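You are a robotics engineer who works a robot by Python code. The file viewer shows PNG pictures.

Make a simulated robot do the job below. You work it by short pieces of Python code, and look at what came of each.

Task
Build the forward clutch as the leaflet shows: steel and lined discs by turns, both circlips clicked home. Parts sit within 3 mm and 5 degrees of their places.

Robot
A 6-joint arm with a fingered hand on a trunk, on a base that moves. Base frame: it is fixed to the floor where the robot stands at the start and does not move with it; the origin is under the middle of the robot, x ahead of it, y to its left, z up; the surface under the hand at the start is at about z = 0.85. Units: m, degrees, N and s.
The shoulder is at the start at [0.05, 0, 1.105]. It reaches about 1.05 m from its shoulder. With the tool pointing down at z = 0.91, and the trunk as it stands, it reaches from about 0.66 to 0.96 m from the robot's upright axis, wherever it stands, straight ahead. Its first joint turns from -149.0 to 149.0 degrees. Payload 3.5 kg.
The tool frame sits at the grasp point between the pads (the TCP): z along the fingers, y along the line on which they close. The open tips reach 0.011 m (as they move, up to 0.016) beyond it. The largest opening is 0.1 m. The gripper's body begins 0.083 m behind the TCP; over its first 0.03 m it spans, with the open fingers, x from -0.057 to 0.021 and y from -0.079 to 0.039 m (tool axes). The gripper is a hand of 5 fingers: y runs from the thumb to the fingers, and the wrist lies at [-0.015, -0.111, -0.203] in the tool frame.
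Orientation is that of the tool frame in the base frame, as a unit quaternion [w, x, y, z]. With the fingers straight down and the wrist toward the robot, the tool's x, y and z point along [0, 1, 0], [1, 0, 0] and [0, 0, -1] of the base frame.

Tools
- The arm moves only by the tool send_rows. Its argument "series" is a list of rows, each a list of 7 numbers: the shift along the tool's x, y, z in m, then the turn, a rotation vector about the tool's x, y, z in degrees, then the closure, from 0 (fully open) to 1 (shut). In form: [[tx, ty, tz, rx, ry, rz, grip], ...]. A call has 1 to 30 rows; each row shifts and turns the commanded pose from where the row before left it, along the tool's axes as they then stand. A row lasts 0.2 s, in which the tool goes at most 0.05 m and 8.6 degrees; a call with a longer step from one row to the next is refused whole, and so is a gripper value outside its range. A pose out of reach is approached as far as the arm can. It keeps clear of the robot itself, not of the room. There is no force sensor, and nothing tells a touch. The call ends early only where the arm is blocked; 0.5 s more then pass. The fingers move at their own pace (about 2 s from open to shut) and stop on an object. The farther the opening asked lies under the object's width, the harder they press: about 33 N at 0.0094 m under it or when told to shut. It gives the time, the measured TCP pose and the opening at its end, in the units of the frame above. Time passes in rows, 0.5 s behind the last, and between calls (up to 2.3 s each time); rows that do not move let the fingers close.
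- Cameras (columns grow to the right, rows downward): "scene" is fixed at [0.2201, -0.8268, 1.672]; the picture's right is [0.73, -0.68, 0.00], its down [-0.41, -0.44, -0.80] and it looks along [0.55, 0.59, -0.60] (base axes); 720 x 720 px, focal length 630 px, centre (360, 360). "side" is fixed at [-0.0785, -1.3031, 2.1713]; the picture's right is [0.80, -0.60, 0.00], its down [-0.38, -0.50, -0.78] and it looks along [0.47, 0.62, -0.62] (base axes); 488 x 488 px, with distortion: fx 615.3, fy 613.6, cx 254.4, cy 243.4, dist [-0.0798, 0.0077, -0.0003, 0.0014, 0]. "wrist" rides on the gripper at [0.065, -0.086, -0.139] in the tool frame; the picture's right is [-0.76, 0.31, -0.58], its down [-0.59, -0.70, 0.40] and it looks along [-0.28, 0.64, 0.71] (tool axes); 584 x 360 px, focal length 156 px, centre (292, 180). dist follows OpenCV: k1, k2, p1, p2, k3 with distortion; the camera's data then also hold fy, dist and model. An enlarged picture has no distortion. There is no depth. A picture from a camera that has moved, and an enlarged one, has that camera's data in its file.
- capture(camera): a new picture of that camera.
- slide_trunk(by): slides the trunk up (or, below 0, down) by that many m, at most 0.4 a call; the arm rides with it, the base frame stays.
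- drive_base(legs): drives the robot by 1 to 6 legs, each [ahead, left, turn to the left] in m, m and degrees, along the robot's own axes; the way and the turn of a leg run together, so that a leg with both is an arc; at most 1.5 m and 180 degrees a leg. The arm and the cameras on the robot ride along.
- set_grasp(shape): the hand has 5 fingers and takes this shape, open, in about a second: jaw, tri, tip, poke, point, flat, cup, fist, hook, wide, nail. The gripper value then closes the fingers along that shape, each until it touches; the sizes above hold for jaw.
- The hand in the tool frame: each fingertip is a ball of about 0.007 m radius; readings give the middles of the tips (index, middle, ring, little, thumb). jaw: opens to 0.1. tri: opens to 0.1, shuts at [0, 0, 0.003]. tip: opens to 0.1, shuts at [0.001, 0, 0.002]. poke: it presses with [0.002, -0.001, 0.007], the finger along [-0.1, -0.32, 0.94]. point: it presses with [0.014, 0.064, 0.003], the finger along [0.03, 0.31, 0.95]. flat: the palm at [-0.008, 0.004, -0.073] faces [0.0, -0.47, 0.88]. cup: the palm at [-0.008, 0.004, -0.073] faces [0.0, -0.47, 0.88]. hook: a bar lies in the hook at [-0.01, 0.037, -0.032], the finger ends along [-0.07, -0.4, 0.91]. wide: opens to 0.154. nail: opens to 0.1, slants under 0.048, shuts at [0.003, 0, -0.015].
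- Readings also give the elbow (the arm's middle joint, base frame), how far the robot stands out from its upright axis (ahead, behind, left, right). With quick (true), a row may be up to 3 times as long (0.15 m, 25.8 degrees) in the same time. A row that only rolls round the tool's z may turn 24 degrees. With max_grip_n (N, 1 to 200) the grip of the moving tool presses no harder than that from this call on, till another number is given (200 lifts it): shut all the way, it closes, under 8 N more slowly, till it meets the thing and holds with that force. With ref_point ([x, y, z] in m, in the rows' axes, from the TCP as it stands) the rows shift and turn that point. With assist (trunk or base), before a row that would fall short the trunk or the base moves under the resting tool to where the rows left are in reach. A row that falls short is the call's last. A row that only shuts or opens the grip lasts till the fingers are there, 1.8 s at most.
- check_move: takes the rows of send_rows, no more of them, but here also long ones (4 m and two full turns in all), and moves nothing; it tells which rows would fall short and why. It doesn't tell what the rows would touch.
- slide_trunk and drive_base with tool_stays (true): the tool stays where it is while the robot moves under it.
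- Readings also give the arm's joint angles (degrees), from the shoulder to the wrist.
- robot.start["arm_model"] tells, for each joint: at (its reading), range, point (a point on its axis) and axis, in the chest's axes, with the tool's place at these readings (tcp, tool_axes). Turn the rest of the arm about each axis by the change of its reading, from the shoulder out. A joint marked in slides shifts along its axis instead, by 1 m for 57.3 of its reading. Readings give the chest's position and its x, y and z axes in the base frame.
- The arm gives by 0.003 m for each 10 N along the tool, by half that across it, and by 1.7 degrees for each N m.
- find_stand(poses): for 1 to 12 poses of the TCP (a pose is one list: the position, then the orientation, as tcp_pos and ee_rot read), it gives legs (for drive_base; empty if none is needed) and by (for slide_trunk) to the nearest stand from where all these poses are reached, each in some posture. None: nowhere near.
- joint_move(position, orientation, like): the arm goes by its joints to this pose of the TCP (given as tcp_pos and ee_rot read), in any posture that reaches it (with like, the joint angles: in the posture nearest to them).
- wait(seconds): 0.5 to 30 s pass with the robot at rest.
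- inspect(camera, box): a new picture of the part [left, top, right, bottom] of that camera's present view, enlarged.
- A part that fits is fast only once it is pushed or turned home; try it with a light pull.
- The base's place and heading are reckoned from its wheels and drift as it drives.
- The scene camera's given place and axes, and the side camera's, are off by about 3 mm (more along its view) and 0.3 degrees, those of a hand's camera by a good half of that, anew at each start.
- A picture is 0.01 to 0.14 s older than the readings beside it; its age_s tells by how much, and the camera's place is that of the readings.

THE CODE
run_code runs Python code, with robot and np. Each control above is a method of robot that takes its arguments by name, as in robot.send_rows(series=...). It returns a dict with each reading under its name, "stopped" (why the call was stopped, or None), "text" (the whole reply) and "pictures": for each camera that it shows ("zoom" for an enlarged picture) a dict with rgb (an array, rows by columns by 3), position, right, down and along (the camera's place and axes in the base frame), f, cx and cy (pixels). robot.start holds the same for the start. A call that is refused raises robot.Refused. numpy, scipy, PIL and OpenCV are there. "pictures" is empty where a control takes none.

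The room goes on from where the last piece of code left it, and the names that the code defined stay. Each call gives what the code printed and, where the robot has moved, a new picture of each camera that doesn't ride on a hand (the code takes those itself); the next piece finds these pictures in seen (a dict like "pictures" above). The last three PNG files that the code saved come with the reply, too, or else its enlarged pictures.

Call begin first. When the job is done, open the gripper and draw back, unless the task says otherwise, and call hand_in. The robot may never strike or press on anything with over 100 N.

Request:
begin()

```text
The code runs in /workdir/runs/start0.
t: 0.0
tcp_pos: [0.5994, 0.4406, 1.0984]
ee_rot: [0.0, 0.707, 0.707, -0.001]
finger_gap: 0.1001
shape: jaw
fingertips: [[0.0061, 0.0548, 0.0003], [-0.0114, 0.0566, 0.004], [-0.0282, 0.0574, 0.0001], [-0.0423, 0.0537, -0.0207], [-0.0003, -0.0582, 0.0023]]
joint angles: [-44.1, 108.1, 0.0, 9.2, -25.1, -80.6, 42.1]
elbow: [0.418, 0.3596, 1.2708]
trunk travel left (down, up): [-0.6, 0.11]
robot x, y, heading: [-0.0001, -0.002, 0.2]
stands out: [0.67, 0.312, 0.526, 0.31]
chest position: [-0.0, 0.0027, 1.1044]
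chest axes: [[1.0, 0.0, -0.0005], [0.0, 1.0, -0.0017], [0.0005, 0.0017, 1.0]]
at 0 s; pictures: scene, side
```

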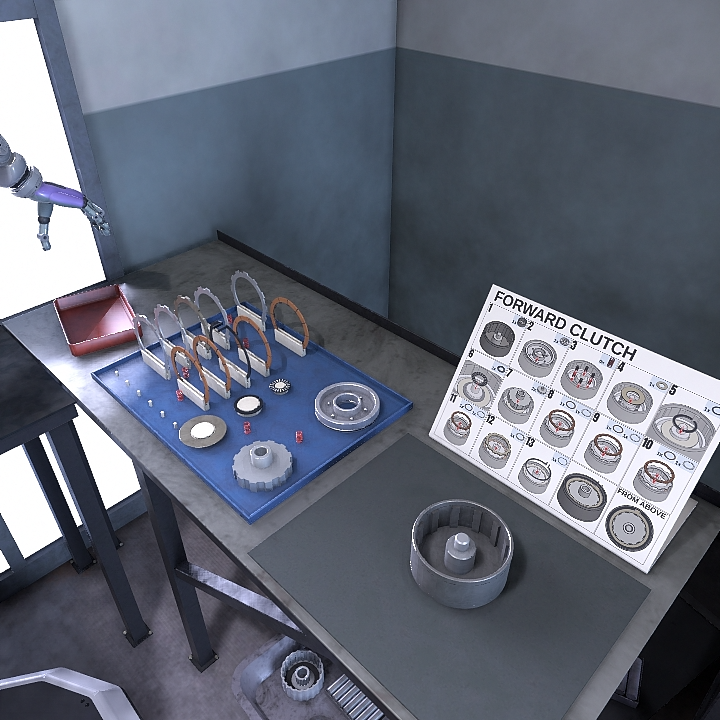

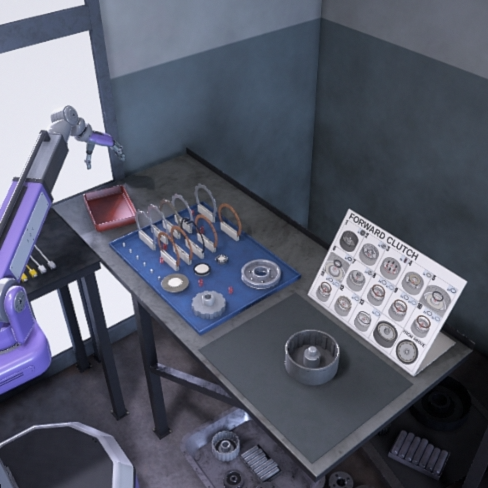

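```python
from PIL import Image
import cv2
def sv(p,name):
    Image.fromarray(np.asarray(p['rgb'] if isinstance(p,dict) else p).astype(np.uint8)).save(name)
def insp(cam,box,name=None):
    r=robot.inspect(camera=cam,box=box)
    p=r['pictures']['zoom']
    if name: sv(p,name)
    return p
print(robot.start.keys())
print(robot.start['arm_model'])
p=insp('scene',[420,275,720,575],'a.png'); print(p['rgb'].shape,{k:v for k,v in p.items() if k!='rgb'})
p=insp('scene',[90,240,420,570],'b.png')
p=insp('scene',[390,480,530,620],'c.png')
```

```text
dict_keys(['stopped', 'text', 't', 'tcp_pos', 'ee_rot', 'finger_gap', 'shape', 'fingertips', 'joint angles', 'elbow', 'trunk travel left (down, up)', 'robot x, y, heading', 'stands out', 'chest position', 'chest axes', 'pictures', 'arm_model'])
{'at': [-44.1, 108.11, 0.0, 9.2, -25.09, -80.62, 42.11], 'range': [[-147.0, 147.0], [38.0, 138.0], [0.0, 0.0], [0.0, 19.0], [-164.0, 164.0], [-115.0, 115.0], [-172.0, 172.0]], 'point': [[0.0495, -0.0016, -0.1297], [0.0494, -0.0019, 0.0003], [0.2951, 0.2361, 0.1127], [0.4184, 0.3555, 0.1692], [0.4184, 0.3555, 0.1692], [0.4866, 0.4216, 0.2004], [0.5258, 0.4217, 0.1485]], 'axis': [[0.0005, 0.0017, -1.0], [0.6959, -0.7181, -0.0009], [0.0, 0.0, 0.0], [0.6824, 0.6609, 0.3122], [0.6824, 0.6609, 0.3122], [0.5354, -0.7428, 0.402], [0.6022, 0.002, -0.7983]], 'slides': [False, False, False, True, False, False, False], 'tcp': [0.5979, 0.4371, -0.0025], 'tool_axes': [[-0.0001, 1.0, 0.0025], [1.0, 0.0001, 0.0005], [0.0005, 0.0025, -1.0]]}
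(720, 720, 3) {'position': array([ 0.2201, -0.8268,  1.672 ]), 'right': array([ 0.732 , -0.6813,  0.    ]), 'down': array([-0.4082, -0.4386, -0.8006]), 'along': array([ 0.5454,  0.5861, -0.5992]), 'f': 1511.4, 'cx': -144.0, 'cy': 204.0, 'age_s': 0.076}
at 0 s; pictures: a.png, b.png, c.png
```

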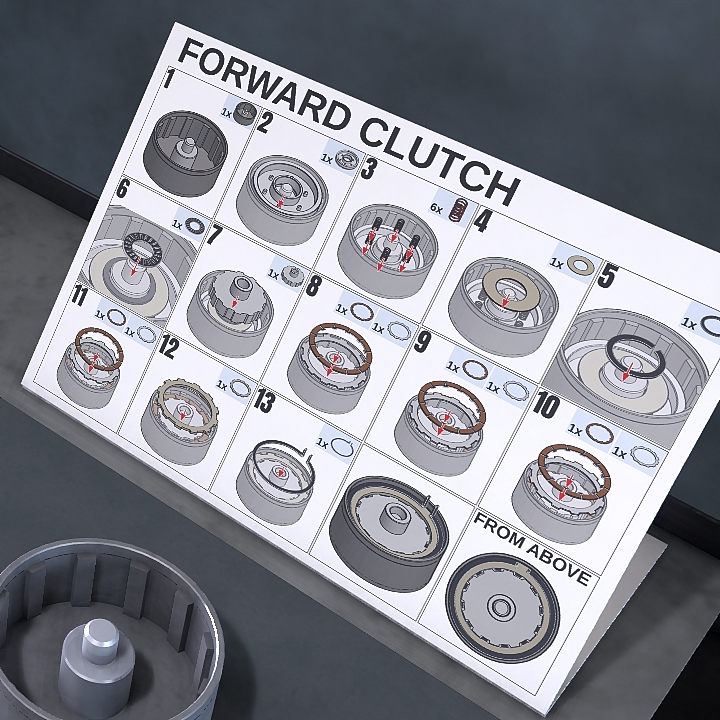

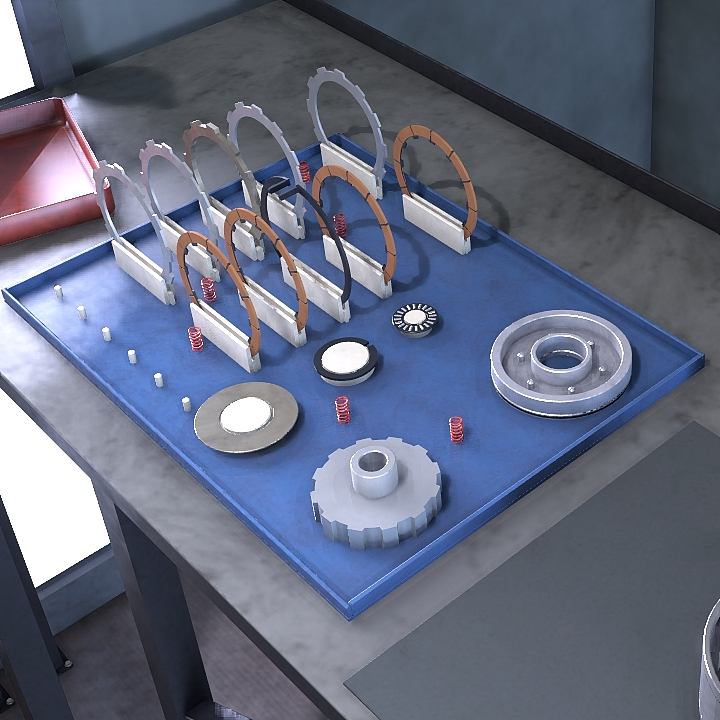

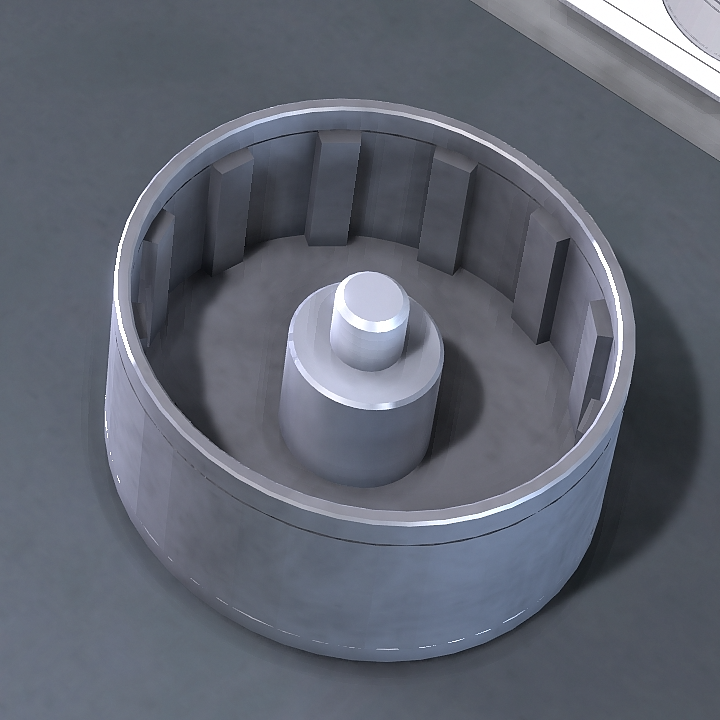

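```python
p=insp('scene',[470,295,590,415],'a.png')
p=insp('scene',[550,330,670,450],'b.png')
p=insp('scene',[600,365,720,485],'c.png')
```

```text
at 0 s; pictures: a.png, b.png, c.png
```

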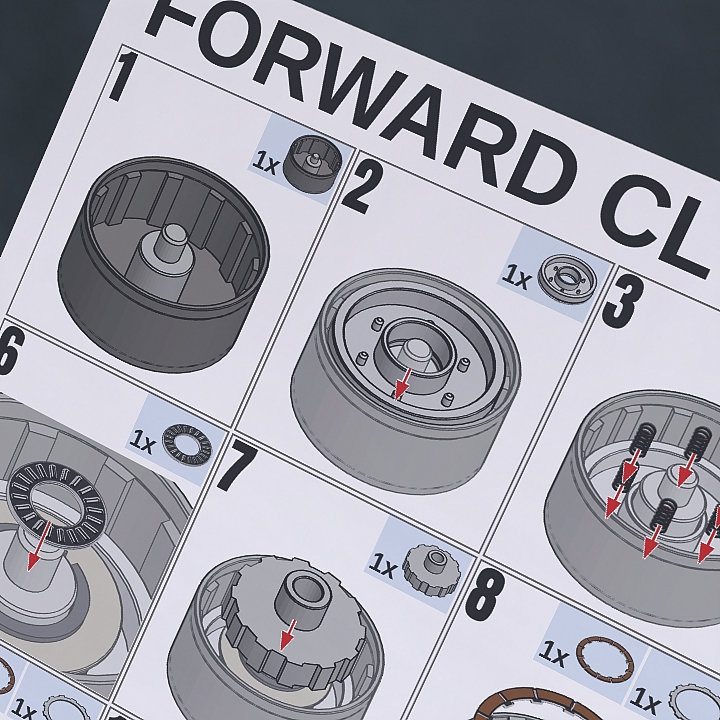

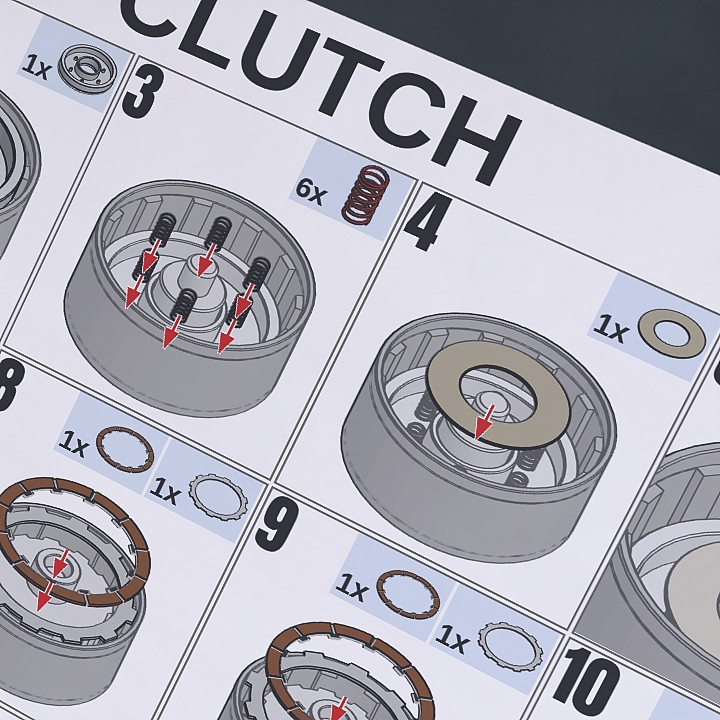

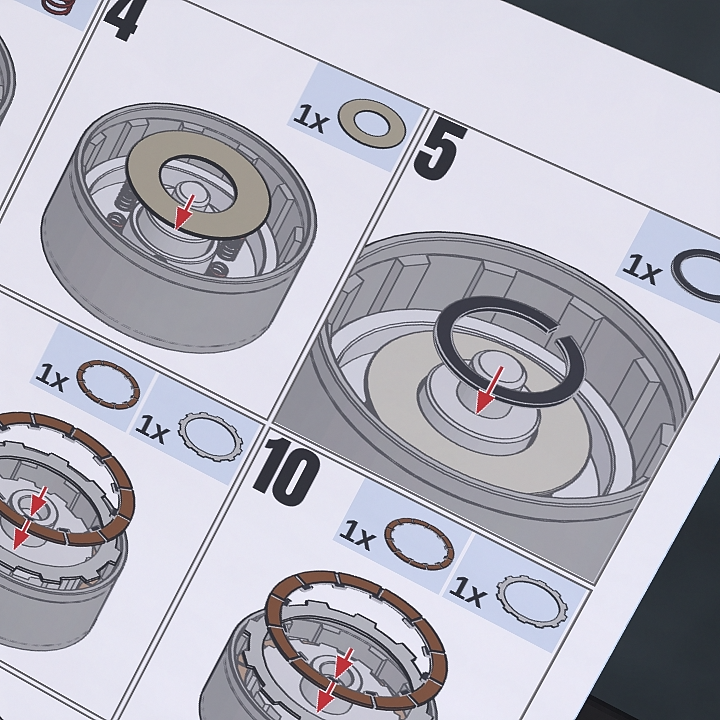

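```python
p=insp('scene',[435,350,555,470],'a.png')
p=insp('scene',[490,390,610,510],'b.png')
p=insp('scene',[550,450,670,570],'c.png')
```

```text
at 0 s; pictures: a.png, b.png, c.png
```

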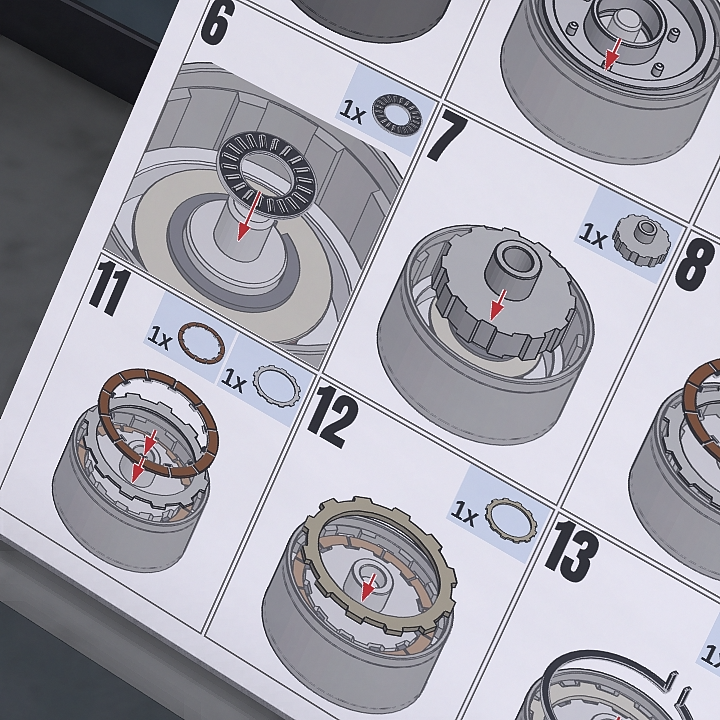

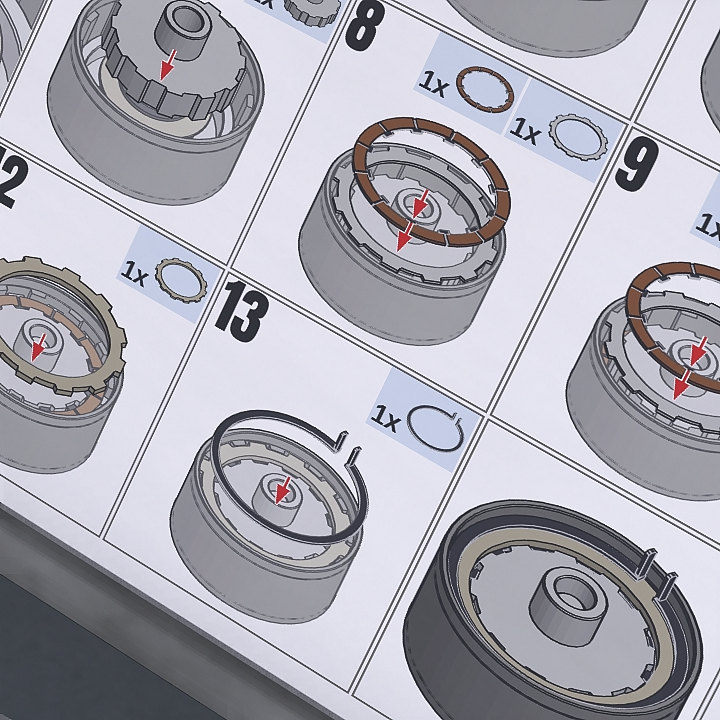

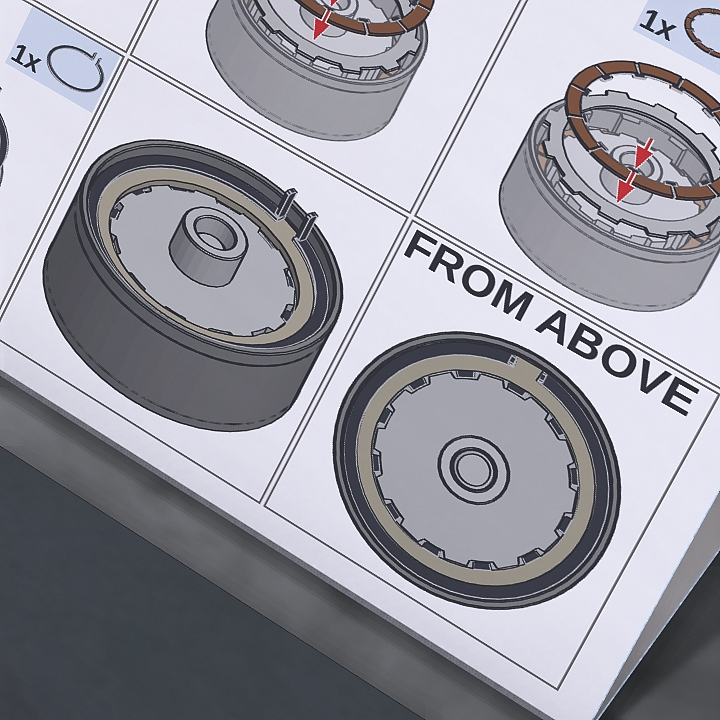

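```python
p=insp('scene',[120,280,240,400],'a.png')
p=insp('scene',[200,265,320,385],'b.png')
p=insp('scene',[170,370,290,490],'c.png')
```

```text
at 0 s; pictures: a.png, b.png, c.png
```

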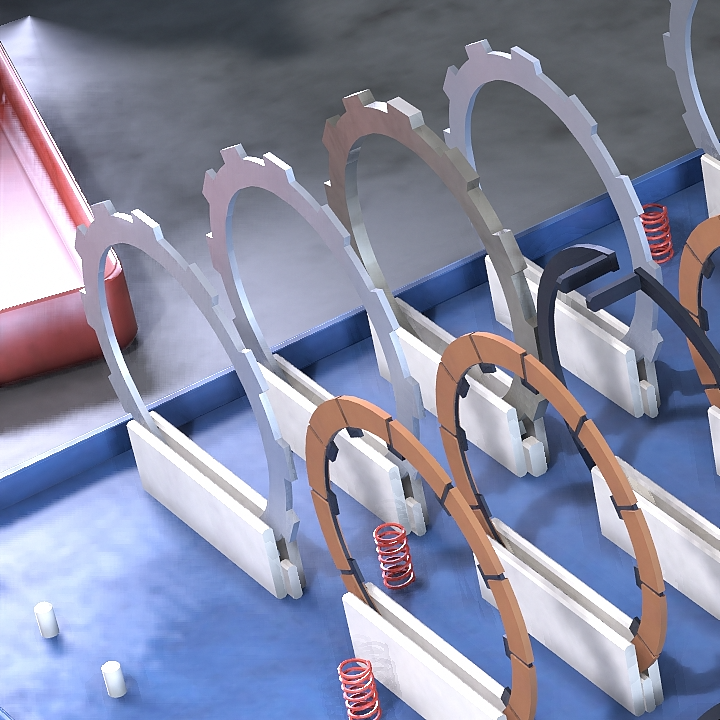

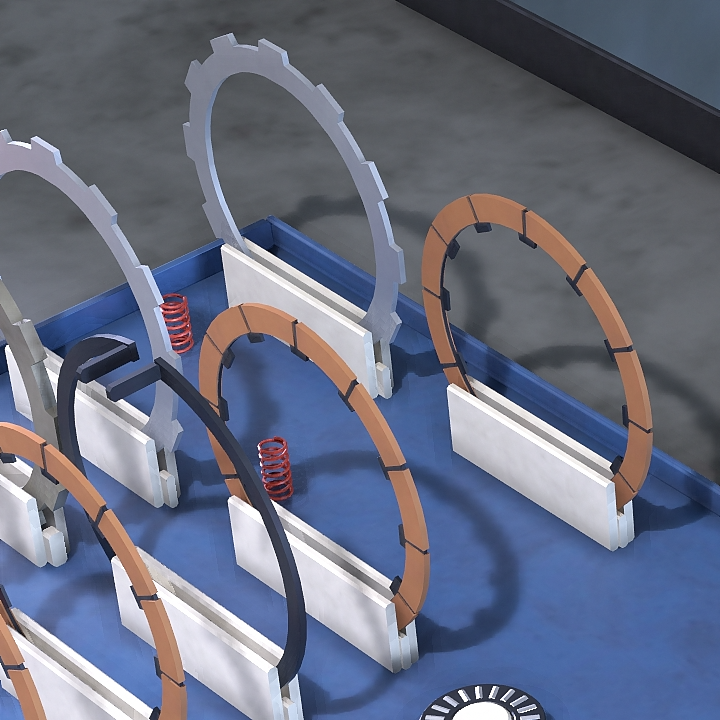

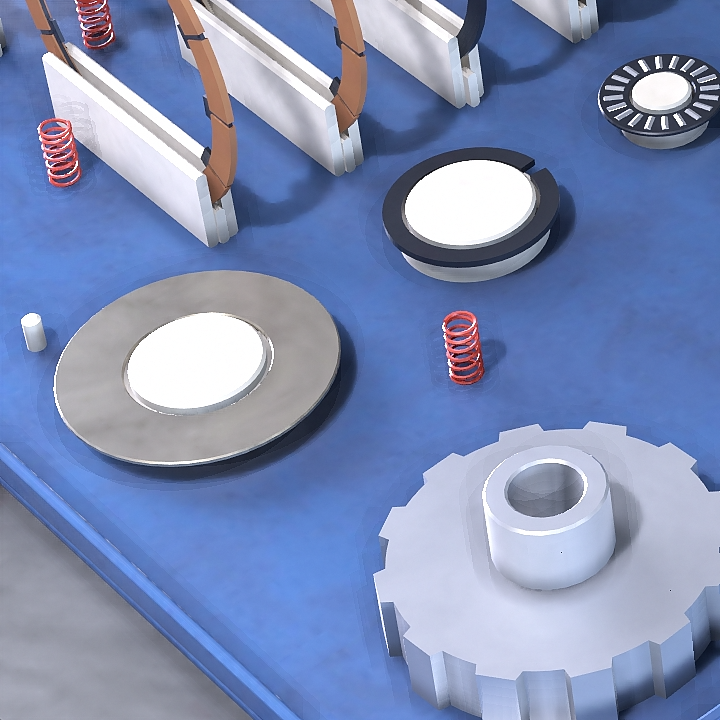

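```python
p=insp('scene',[290,350,410,470],'a.png')
p=insp('scene',[90,340,210,460],'b.png')
r=robot.capture(camera='wrist'); print(r['text']); w=r['pictures']['wrist']; print({k:v for k,v in w.items() if k!='rgb'}); sv(w,'c.png')
```

```text
taken
{'position': array([0.515 , 0.5065, 1.2393]), 'right': array([ 0.307 , -0.7568,  0.577 ]), 'down': array([-0.7035, -0.5889, -0.3981]), 'along': array([ 0.6411, -0.2838, -0.7131]), 'f': 155.7, 'cx': 292.0, 'cy': 180.0, 'age_s': 0.091}
at 0 s; pictures: a.png, b.png, c.png
```

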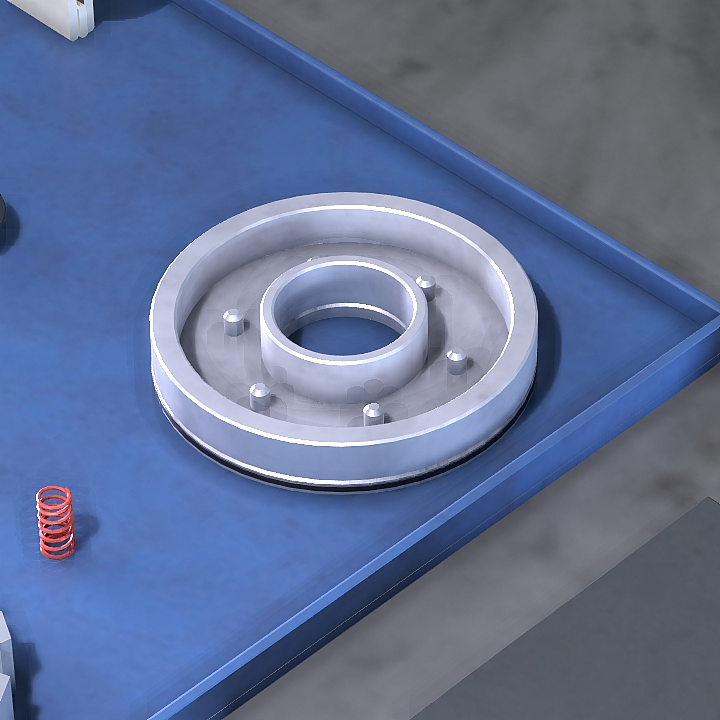

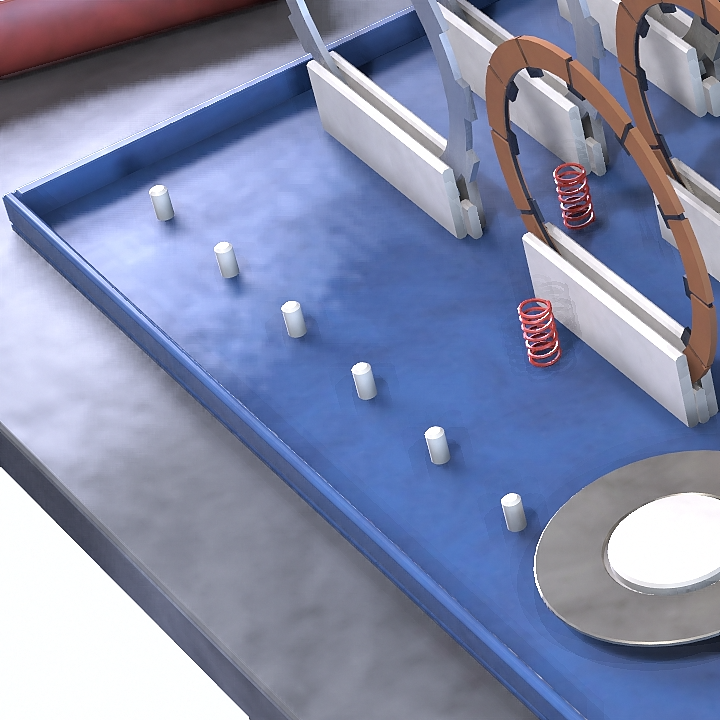

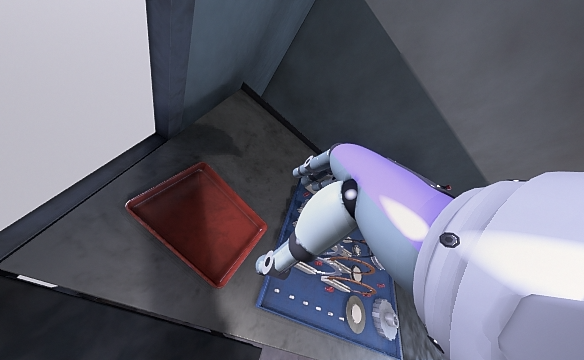

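```python
from scipy.spatial.transform import Rotation as Rot
np.set_printoptions(precision=4,suppress=True,linewidth=150)
def ray(p,u,v):
    x=(u-p['cx'])/p['f']; y=(v-p['cy'])/p.get('fy',p['f'])
    if p.get('dist') is not None:
        K=np.array([[p['f'],0,p['cx']],[0,p.get('fy',p['f']),p['cy']],[0,0,1]])
        x,y=cv2.undistortPoints(np.array([[[u,v]]],float),K,np.array(p['dist'],float))[0,0]
    d=x*np.array(p['right'])+y*np.array(p['down'])+np.array(p['along'])
    return np.array(p['position']),d/np.linalg.norm(d)
def onz(p,u,v,z):
    o,d=ray(p,u,v); return o+d*(z-o[2])/d[2]
def proj(p,X):
    X=np.asarray(X,float)-np.array(p['position'])
    M=np.linalg.inv(np.array([p['right'],p['down'],p['along']]).T)
    c=X@M.T
    return np.stack([p['cx']+p['f']*c[...,0]/c[...,2],p['cy']+p.get('fy',p['f'])*c[...,1]/c[...,2]],-1)
def tri(obs):
    A=np.zeros((3,3));b=np.zeros(3)
    for p,u,v in obs:
        o,d=ray(p,u,v);M=np.eye(3)-np.outer(d,d);A+=M;b+=M@o
    X=np.linalg.solve(A,b)
    return X,[float(np.linalg.norm(np.cross(X-ray(p,u,v)[0],ray(p,u,v)[1]))) for p,u,v in obs]
S0=robot.start['pictures']['scene']; D0=robot.start['pictures']['side']
print({k:v for k,v in D0.items() if k!='rgb'})
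for n,(u,v) in dict(s1=(299,441),s2=(247,432),s3=(180,400),s4=(186,377),s5=(246,348),s6=(230,323),tray1=(92,378),tray2=(250,522),tray3=(412,408),mat1=(249,553),mat2=(408,434),mat3=(650,588),drum=(459,572),piston=(347,410),hub=(263,470),ret=(203,438),clip=(249,410),brg=(280,390),tab=(3,321),tab2=(217,238),leaf1=(429,435),leaf2=(648,572)).items():
    print(n,onz(S0,u,v,0.85))
p=insp('side',[100,160,300,340],'a.png')
p=insp('side',[0,80,200,400],'b.png')
```

```text
{'position': array([-0.0785, -1.3031,  2.1713]), 'right': array([ 0.7972, -0.6037,  0.    ]), 'down': array([-0.3758, -0.4963, -0.7826]), 'along': array([ 0.4724,  0.6239, -0.6225]), 'f': 615.3, 'cx': 254.4, 'cy': 243.4, 'fy': 613.6, 'dist': array([-0.0798,  0.0077, -0.0003,  0.0014,  0.    ]), 'model': 'radial', 'age_s': 0.083}
s1 [ 0.7141 -0.1295  0.85  ]
s2 [ 0.6573 -0.0435  0.85  ]
s3 [0.6124 0.1254 0.85  ]
s4 [0.6598 0.1828 0.85  ]
s5 [0.8122 0.1836 0.85  ]
s6 [0.8428 0.2935 0.85  ]
tray1 [0.5137 0.3142 0.85  ]
tray2 [ 0.5391 -0.2221  0.85  ]
tray3 [ 0.9357 -0.2088  0.85  ]
mat1 [ 0.5036 -0.2703  0.85  ]
mat2 [ 0.876  -0.2546  0.85  ]
mat3 [ 0.8994 -0.7218  0.85  ]
drum [ 0.715  -0.5133  0.85  ]
piston [ 0.8376 -0.1256  0.85  ]
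hub [ 0.622  -0.1434  0.85  ]
ret [ 0.5877 -0.001   0.85  ]
clip [0.6963 0.0059 0.85  ]
brg [0.7785 0.0138 0.85  ]
tab [0.4529 0.6681 0.85  ]
tab2 [1.0683 0.7017 0.85  ]
leaf1 [ 0.903  -0.2833  0.85  ]
leaf2 [ 0.9229 -0.7068  0.85  ]
at 0 s; pictures: a.png, b.png
```

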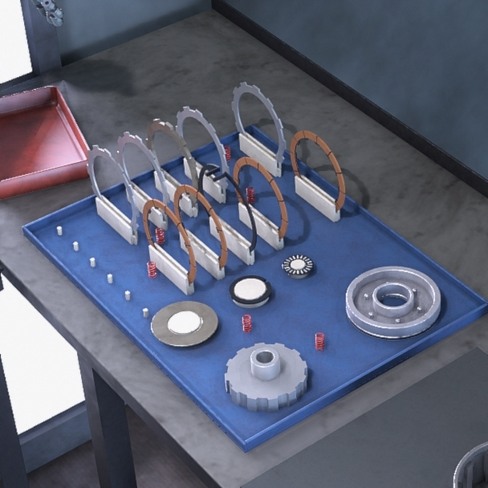

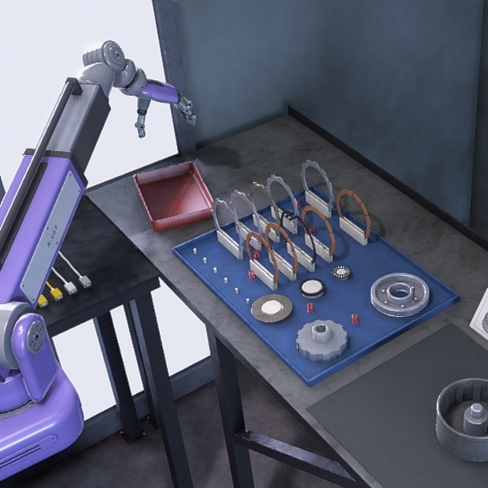

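```python
import time
AM=robot.start['arm_model']
st=dict(robot.start)
def q2R(q): return Rot.from_quat([q[1],q[2],q[3],q[0]]).as_matrix()
def R2q(R):
    q=Rot.from_matrix(R).as_quat(); return [float(q[3]),float(q[0]),float(q[1]),float(q[2])]
def rv(v): return Rot.from_rotvec(np.radians(np.asarray(v,float))).as_matrix()
def Rz(a): return rv([0,0,a])
RD=np.array([[0,1,0],[1,0,0],[0,0,-1.]]).T
def fk(q,chest=None,pts=False):
    R=np.eye(3);t=np.zeros(3);P=[]
    for i in range(7):
        d=q[i]-AM['at'][i]; a=np.array(AM['axis'][i]); p=np.array(AM['point'][i])
        P.append(R@p+t)
        if np.linalg.norm(a)<.5: continue
        a=a/np.linalg.norm(a)
        if AM['slides'][i]: t=t+R@a*d/57.3
        else:
            Ri=rv(a*d); t=t+R@(p-Ri@p); R=R@Ri
    c=np.array(st['chest position']) if chest is None else chest
    C=np.array(st['chest axes']).T
    pos=c+C@(R@np.array(AM['tcp'])+t); RR=C@R@np.array(AM['tool_axes']).T
    if pts: return pos,RR,[c+C@x for x in P]
    return pos,RR
print(fk(st['joint angles'],pts=True))
print([m for m in dir(robot) if not m.startswith('_')])
def rows_between(p0,R0,p1,R1,g0,g1=None,step=0.04,ang=8.0,n=None):
    if g1 is None: g1=g0
    w=Rot.from_matrix(R0.T@R1).as_rotvec(); d=np.asarray(p1)-np.asarray(p0)
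    if n is None: n=max(1,int(np.ceil(max(np.linalg.norm(d)/step,np.degrees(np.linalg.norm(w))/ang)-1e-9)))
    rows=[];R=R0.copy();dR=Rot.from_rotvec(w/n).as_matrix()
    for i in range(n):
        rows.append([*map(float,R.T@d/n),*map(float,np.degrees(w/n)),float(g0+(g1-g0)*(i+1)/n)]);R=R@dR
    return rows
p0=np.array(st['tcp_pos']);R0=q2R(st['ee_rot'])
rows=rows_between(p0,R0,[0.62,-0.35,1.1],RD,0)
print(robot.check_move(series=rows)['text'])
```

```text
(array([0.598 , 0.4398, 1.1008]), array([[-0.0003,  1.    ,  0.0002],
       [ 1.    ,  0.0003,  0.0006],
       [ 0.0006,  0.0002, -1.    ]]), [array([0.0494, 0.0009, 0.9747]), array([0.0494, 0.0008, 1.1047]), array([0.2952, 0.239 , 1.2165]), array([0.4185, 0.3585, 1.2727]), array([0.4185, 0.3585, 1.2727]), array([0.4867, 0.4247, 1.3037]), array([0.5259, 0.4247, 1.2518])])
['Refused', 'start']
every row is in reach
fingertips at the last pose, as now bent (base frame): [[0.674, -0.344, 1.102], [0.676, -0.361, 1.098], [0.676, -0.378, 1.102], [0.672, -0.393, 1.123], [0.561, -0.35, 1.099]]
at 0 s; pictures: scene, side
```

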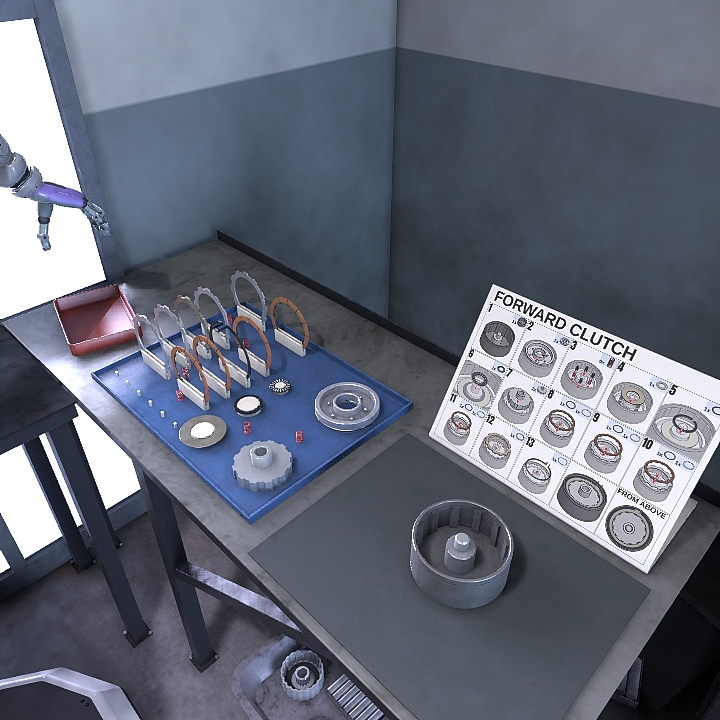

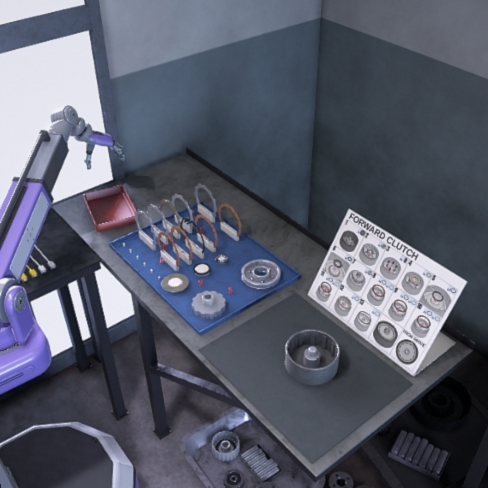

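```python
class C: pass
cmd=C(); cmd.p=np.array([0.6,0.44,1.1]); cmd.R=RD.copy(); cmd.g=0.0
cmd.p=np.array(st['tcp_pos'],float); cmd.R=q2R(st['ee_rot'])
def upd(r):
    for k,v in r.items():
        if k not in('pictures','text'): st[k]=v
    return r
def P(): return np.array(st['tcp_pos'],float)
def RR(): return q2R(st['ee_rot'])
def tips(): return P()+np.array(st['fingertips'])@RR().T
def rep():
    e=np.degrees(Rot.from_matrix(RR()@cmd.R.T).as_rotvec())
    print('t',st['t'],'tcp',P(),'err mm',np.round((P()-cmd.p)*1000,1),'rot err',np.round(e,2),'gap',st['finger_gap'],'q',st['joint angles'],'trunk',st['trunk travel left (down, up)'],'stop',st.get('stopped'))
def send(rows,**kw):
    for i in range(0,len(rows),30):
        ch=rows[i:i+30]
        r=upd(robot.send_rows(series=ch,**kw))
        for x in ch:
            cmd.p=cmd.p+cmd.R@np.array(x[:3]); cmd.R=cmd.R@rv(x[3:6]); cmd.g=x[6]
        if r['stopped']:
            print('STOPPED',r['text']); cmd.p=P(); cmd.R=RR(); raise RuntimeError('stopped')
    return r
def go(p=None,R=None,g=None,step=0.03,ang=7.0,n=None,quiet=False,check=True,**kw):
    p=cmd.p if p is None else np.asarray(p,float); R=cmd.R if R is None else R; g=cmd.g if g is None else g
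    rows=rows_between(cmd.p,cmd.R,p,R,cmd.g,g,step,ang,n)
    if check and len(rows)>1 and len(rows)<=30:
        t=robot.check_move(series=rows)['text']
        if 'every row is in reach' not in t: print(t); raise RuntimeError('reach')
    r=send(rows,**kw)
    if not quiet: rep()
    return r
def cap(cam,name=None):
    p=robot.capture(camera=cam)['pictures'][cam]
    if name: sv(p,name)
    return p
r=go([0.62,-0.35,1.1],RD)
print(r['text'])
w=cap('wrist','a.png')
u=proj(S0,P()+[0,0,0.05]);print(u)
p=insp('scene',[int(u[0]-110),int(u[1]-110),int(u[0]+110),int(u[1]+110)],'b.png')
```

```text
t 6.7 tcp [ 0.6206 -0.3504  1.1019] err mm [ 0.6 -0.4  1.9] rot err [0.   0.16 0.  ] gap 0.1001 q [38.5, 108.8, 0.0, 8.0, 22.4, -79.2, -36.9] trunk [-0.6, 0.11] stop None
t: 6.7
tcp_pos: [0.6206, -0.3504, 1.1019]
ee_rot: [-0.001, 0.707, 0.707, -0.001]
finger_gap: 0.1001
shape: jaw
fingertips: [[0.0061, 0.0548, 0.0003], [-0.0114, 0.0566, 0.004], [-0.0282, 0.0574, 0.0001], [-0.0423, 0.0537, -0.0207], [-0.0003, -0.0582, 0.0023]]
joint angles: [38.5, 108.8, 0.0, 8.0, 22.4, -79.2, -36.9]
elbow: [0.4337, -0.3069, 1.2716]
joints allow a turn about the tool's z of: [130.0, -20.0]
trunk travel left (down, up): [-0.6, 0.11]
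robot x, y, heading: [-0.0001, -0.002, 0.2]
stands out: [0.692, 0.312, 0.31, 0.418]
chest position: [0.001, 0.0004, 1.1051]
chest axes: [[1.0, 0.0, -0.0005], [0.0, 1.0, 0.0002], [0.0005, -0.0002, 1.0]]
[335.6114 394.1913]
at 7 s; pictures: scene, side, a.png, b.png
```

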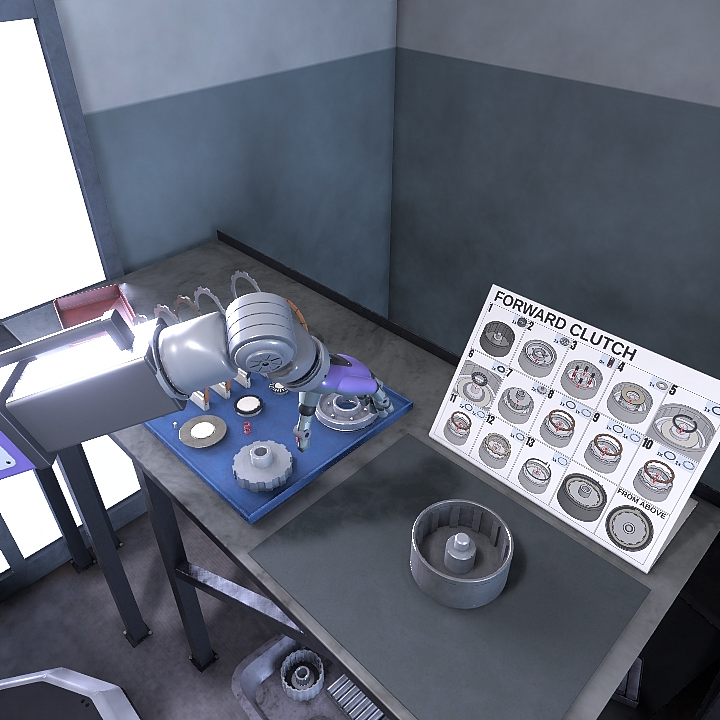

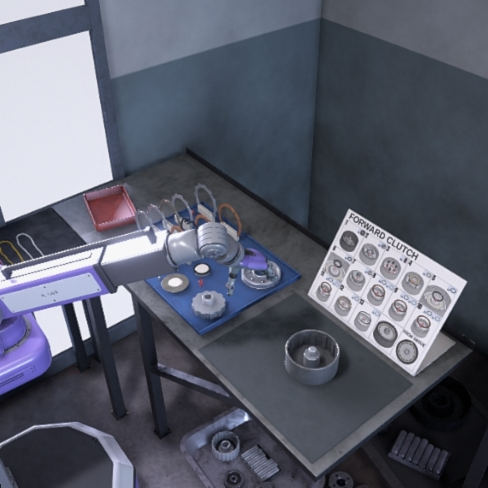

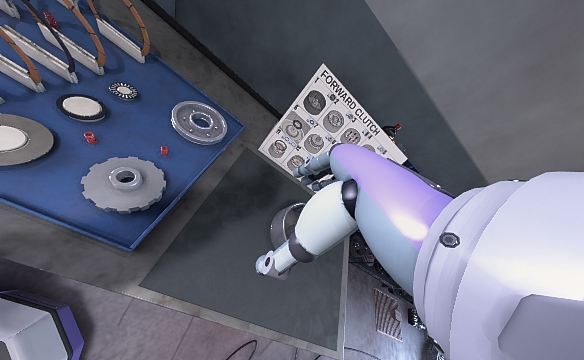

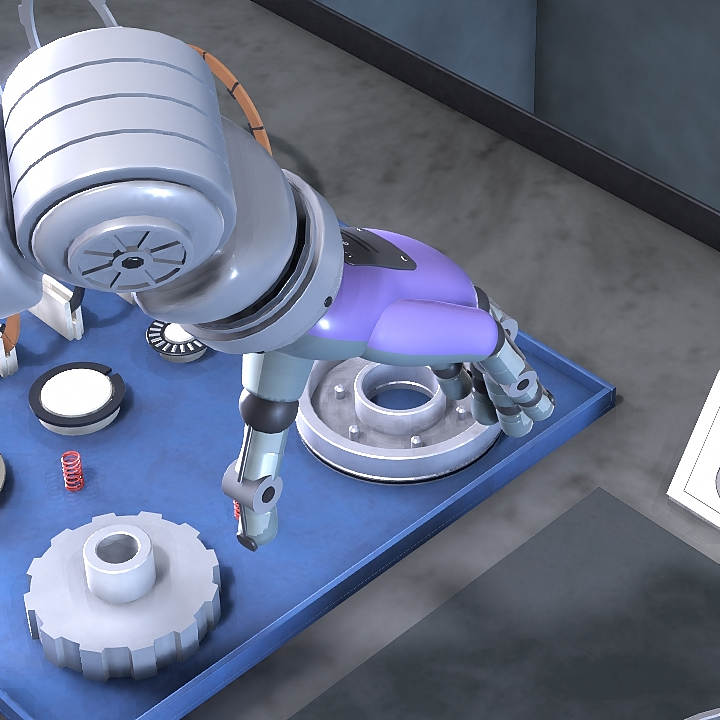

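```python
from scipy.optimize import least_squares
RNG=np.array(AM['range'],float)
IDX=[0,1,3,4,5,6]
def ik(p,R,q0=None,chest=None):
    q0=np.array(st['joint angles'] if q0 is None else q0,float)
    def f(x):
        q=q0.copy();q[IDX]=x;a,b=fk(q,chest)
        return np.r_[(a-p)*10,Rot.from_matrix(b@R.T).as_rotvec()]
    s=least_squares(f,q0[IDX],method='lm');q=q0.copy();q[IDX]=s.x
    m=np.minimum(q-RNG[:,0],RNG[:,1]-q)[IDX]
    return q,m,s.cost
def frame(y=None,z=None,x=None):
    z=np.array(z,float);z/=np.linalg.norm(z)
    if y is not None:
        y=np.array(y,float);y=y-z*(y@z);y/=np.linalg.norm(y);x=np.cross(y,z)
    else:
        x=np.array(x,float);x=x-z*(x@z);x/=np.linalg.norm(x);y=np.cross(z,x)
    return np.array([x,y,z]).T
def zoomat(cam,X,half,name=None):
    base={'scene':S0,'side':D0}.get(cam)
    if base is None: base=cap('wrist')
    u=proj(base,X);H,W=base['rgb'].shape[:2]
    hx=half; hy=half if cam!='wrist' else half*H/W
    l=int(round(min(max(u[0]-hx,0),W-2*hx)));t=int(round(min(max(u[1]-hy,0),H-2*hy)))
    return insp(cam,[l,t,int(l+2*hx),int(t+round(2*hy))],name)
pt=np.array([0.66,-0.42,1.2]); d=pt-S0['position']; d/=np.linalg.norm(d)
Rv=frame(x=d,z=[0,0,-1]); 
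Rv=frame(x=d,z=np.array([0,0,-1])-d*(d@[0,0,-1]))
print(Rv,ik(pt,Rv))
Rv2=frame(x=-d,z=np.array([0,0,-1])-d*(d@[0,0,-1]))
print(Rv2,ik(pt,Rv2))
for a in range(-180,181,30): print(a,ik(np.array([0.715,-0.513,0.92]),Rz(a)@RD)[0].round(0), ik(np.array([0.7,0,0.92]),Rz(a)@RD)[0].round(0))
```

```text
[[ 0.5767  0.6789 -0.4543]
 [ 0.5333 -0.7342 -0.4201]
 [-0.6188 -0.     -0.7855]] (array([ 22.7603, 111.499 ,   0.    ,  13.7425, -44.6819, -84.8273,   4.382 ]), array([124.2397,  26.501 ,   5.2575, 119.3181,  30.1727, 167.618 ]), np.float64(3.135083312596723e-30))
[[-0.5767 -0.6789 -0.4543]
 [-0.5333  0.7342 -0.4201]
 [ 0.6188  0.     -0.7855]] (array([  27.3426,  105.5123,    0.    ,   25.1063,  -32.5651, -151.0019, -169.0131]), array([119.6574,  32.4877,  -6.1063, 131.4349, -36.0019,   2.9869]), np.float64(4.090073615816025e-30))
-180 [  33.   91.    0.   25.  -22. -121. -219.] [  -1.   91.    0.   16.    1. -128. -178.]
-150 [  30.   91.    0.   23.  -34. -108.  114.] [  -5.   91.    0.   15.  -18. -124.  150.]
-120 [ 30.  91.   0.  19. -37. -91.  89.] [  -9.   91.    0.   13.  -31. -113.  122.]
-90 [ 32.  91.   0.  16. -33. -73.  63.] [-10.  92.   0.   9. -37. -97.  97.]
-60 [ 35.  91.   0.  14. -17. -58.  29.] [ -9.  92.   0.   6. -35. -79.  72.]
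-30 [ 40.  91.   0.  14.   7. -55. -12.] [ -5.  92.   0.   4. -23. -62.  40.]
0 [ 44.  91.   0.  16.  27. -65. -49.] [  1.  92.   0.   3.   1. -55.  -2.]
30 [ 45.  91.   0.  19.  36. -82. -77.] [  7.  92.   0.   5.  24. -63. -42.]
60 [  45.   91.    0.   23.   36. -100. -101.] [ 10.  92.   0.   8.  35. -79. -72.]
90 [  42.   91.    0.   25.   29. -115. -126.] [  9.  92.   0.  11.  37. -97. -97.]
120 [  39.   91.    0.   27.   15. -125. -154.] [   7.   91.    0.   14.   31. -112. -120.]
150 [  36.   91.    0.   27.   -5. -128. -187.] [   3.   91.    0.   16.   19. -124. -147.]
180 [  33.   91.    0.   25.  -22. -121. -219.] [  -1.   91.    0.   16.    1. -128. -178.]
at 7 s; pictures: none, as the robot has not moved
```

```python
pt=np.array([0.66,-0.42,1.12]); d=pt-S0['position']; d/=np.linalg.norm(d)
Rv=frame(x=d,z=np.array([0,0,-1])-d*(d@[0,0,-1]))
go(pt,Rv)
def shape(s):
    upd(robot.set_grasp(shape=s)); cmd.g=0.0
def grip(g,**kw):
    return send([[0,0,0,0,0,0,float(g)]],**kw)
def tile(ims,cols,name,size=None):
    ims=[np.asarray(i['rgb'] if isinstance(i,dict) else i) for i in ims]
    if size: ims=[cv2.resize(i,(size,int(size*i.shape[0]/i.shape[1])),interpolation=cv2.INTER_AREA) for i in ims]
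    h=max(i.shape[0] for i in ims);w=max(i.shape[1] for i in ims)
    rows=(len(ims)+cols-1)//cols;o=np.zeros((rows*h,cols*w,3),np.uint8)
    for k,i in enumerate(ims): o[k//cols*h:k//cols*h+i.shape[0],k%cols*w:k%cols*w+i.shape[1]]=i
    sv(o,name)
HS={}
for s,fn in (('jaw','a.png'),('tip','b.png'),('nail','c.png')):
    shape(s);ims=[]
    for g in (0,0.5,0.8,1.0):
        grip(g);print(s,g,st['finger_gap'],np.round(np.array(st['fingertips'])*1000,1).tolist())
        z=zoomat('scene',P()-0.04*RR()[:,2],65);ims.append(z);HS[s,g]=(z,P(),RR(),np.array(st['fingertips']))
    tile(ims,2,fn,600)
```

```text
t 9.6 tcp [ 0.66   -0.4227  1.1213] err mm [-0.  -2.7  1.3] rot err [-0.01 -0.06  0.08] gap 0.1001 q [22.2, 104.7, 0.0, 12.5, -48.9, -80.8, 7.6] trunk [-0.6, 0.11] stop None
jaw 0 0.1001 [[6.1, 54.8, 0.3], [-11.4, 56.6, 4.0], [-28.2, 57.4, 0.1], [-42.3, 53.7, -20.7], [-0.3, -58.2, 2.3]]
jaw 0.5 0.049 [[6.6, 32.4, 3.9], [-11.4, 31.9, 3.7], [-26.5, 33.2, 0.8], [-42.7, 34.4, -12.7], [0.1, -33.3, 3.4]]
jaw 0.8 0.0186 [[6.7, 16.8, 3.7], [-10.8, 16.7, 3.7], [-27.3, 17.9, 1.0], [-42.9, 19.0, -12.2], [-0.1, -17.5, 3.1]]
jaw 1.0 0.0002 [[5.9, 7.3, 1.9], [-10.2, 2.8, 4.2], [-27.2, 4.5, 1.1], [-42.9, 5.9, -13.1], [0.9, -5.3, 2.9]]
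tip 0 0.0997 [[0.5, 55.4, -1.1], [-8.9, -11.9, -32.6], [-23.2, -17.4, -41.2], [-34.2, -16.3, -45.5], [-0.3, -58.0, 2.7]]
tip 0.5 0.0553 [[-0.1, 32.4, 4.4], [-8.9, -11.9, -32.6], [-23.2, -17.4, -41.2], [-32.7, -16.3, -48.3], [0.0, -33.1, 3.0]]
tip 0.8 0.0224 [[1.8, 13.3, 3.3], [-9.2, -11.9, -33.2], [-23.2, -17.4, -41.2], [-32.6, -16.3, -48.8], [0.3, -14.8, 2.1]]
tip 1.0 0.0017 [[2.3, 8.6, 1.8], [-9.2, -11.1, -32.1], [-23.2, -17.4, -41.2], [-33.6, -15.0, -48.5], [0.5, -7.9, 4.2]]
nail 0 0.0996 [[0.3, 54.8, 0.7], [-9.2, -12.7, -32.2], [-23.2, -17.4, -41.2], [-33.6, -15.0, -48.5], [0.7, -57.9, 3.0]]
nail 0.5 0.0498 [[1.9, 33.1, -13.0], [-9.2, -12.7, -32.2], [-23.7, -16.3, -40.3], [-33.0, -15.2, -48.6], [-0.2, -31.6, -12.3]]
nail 0.8 0.0188 [[3.1, 16.5, -13.5], [-9.2, -12.7, -32.2], [-22.3, -16.9, -40.9], [-33.0, -15.2, -48.6], [2.9, -17.8, -14.9]]
nail 1.0 0.0 [[4.4, 5.0, -15.8], [-9.2, -12.7, -32.2], [-23.5, -16.9, -40.6], [-33.0, -15.2, -48.6], [2.1, -7.6, -14.0]]
at 31 s; pictures: scene, side, a.png, b.png, c.png
```

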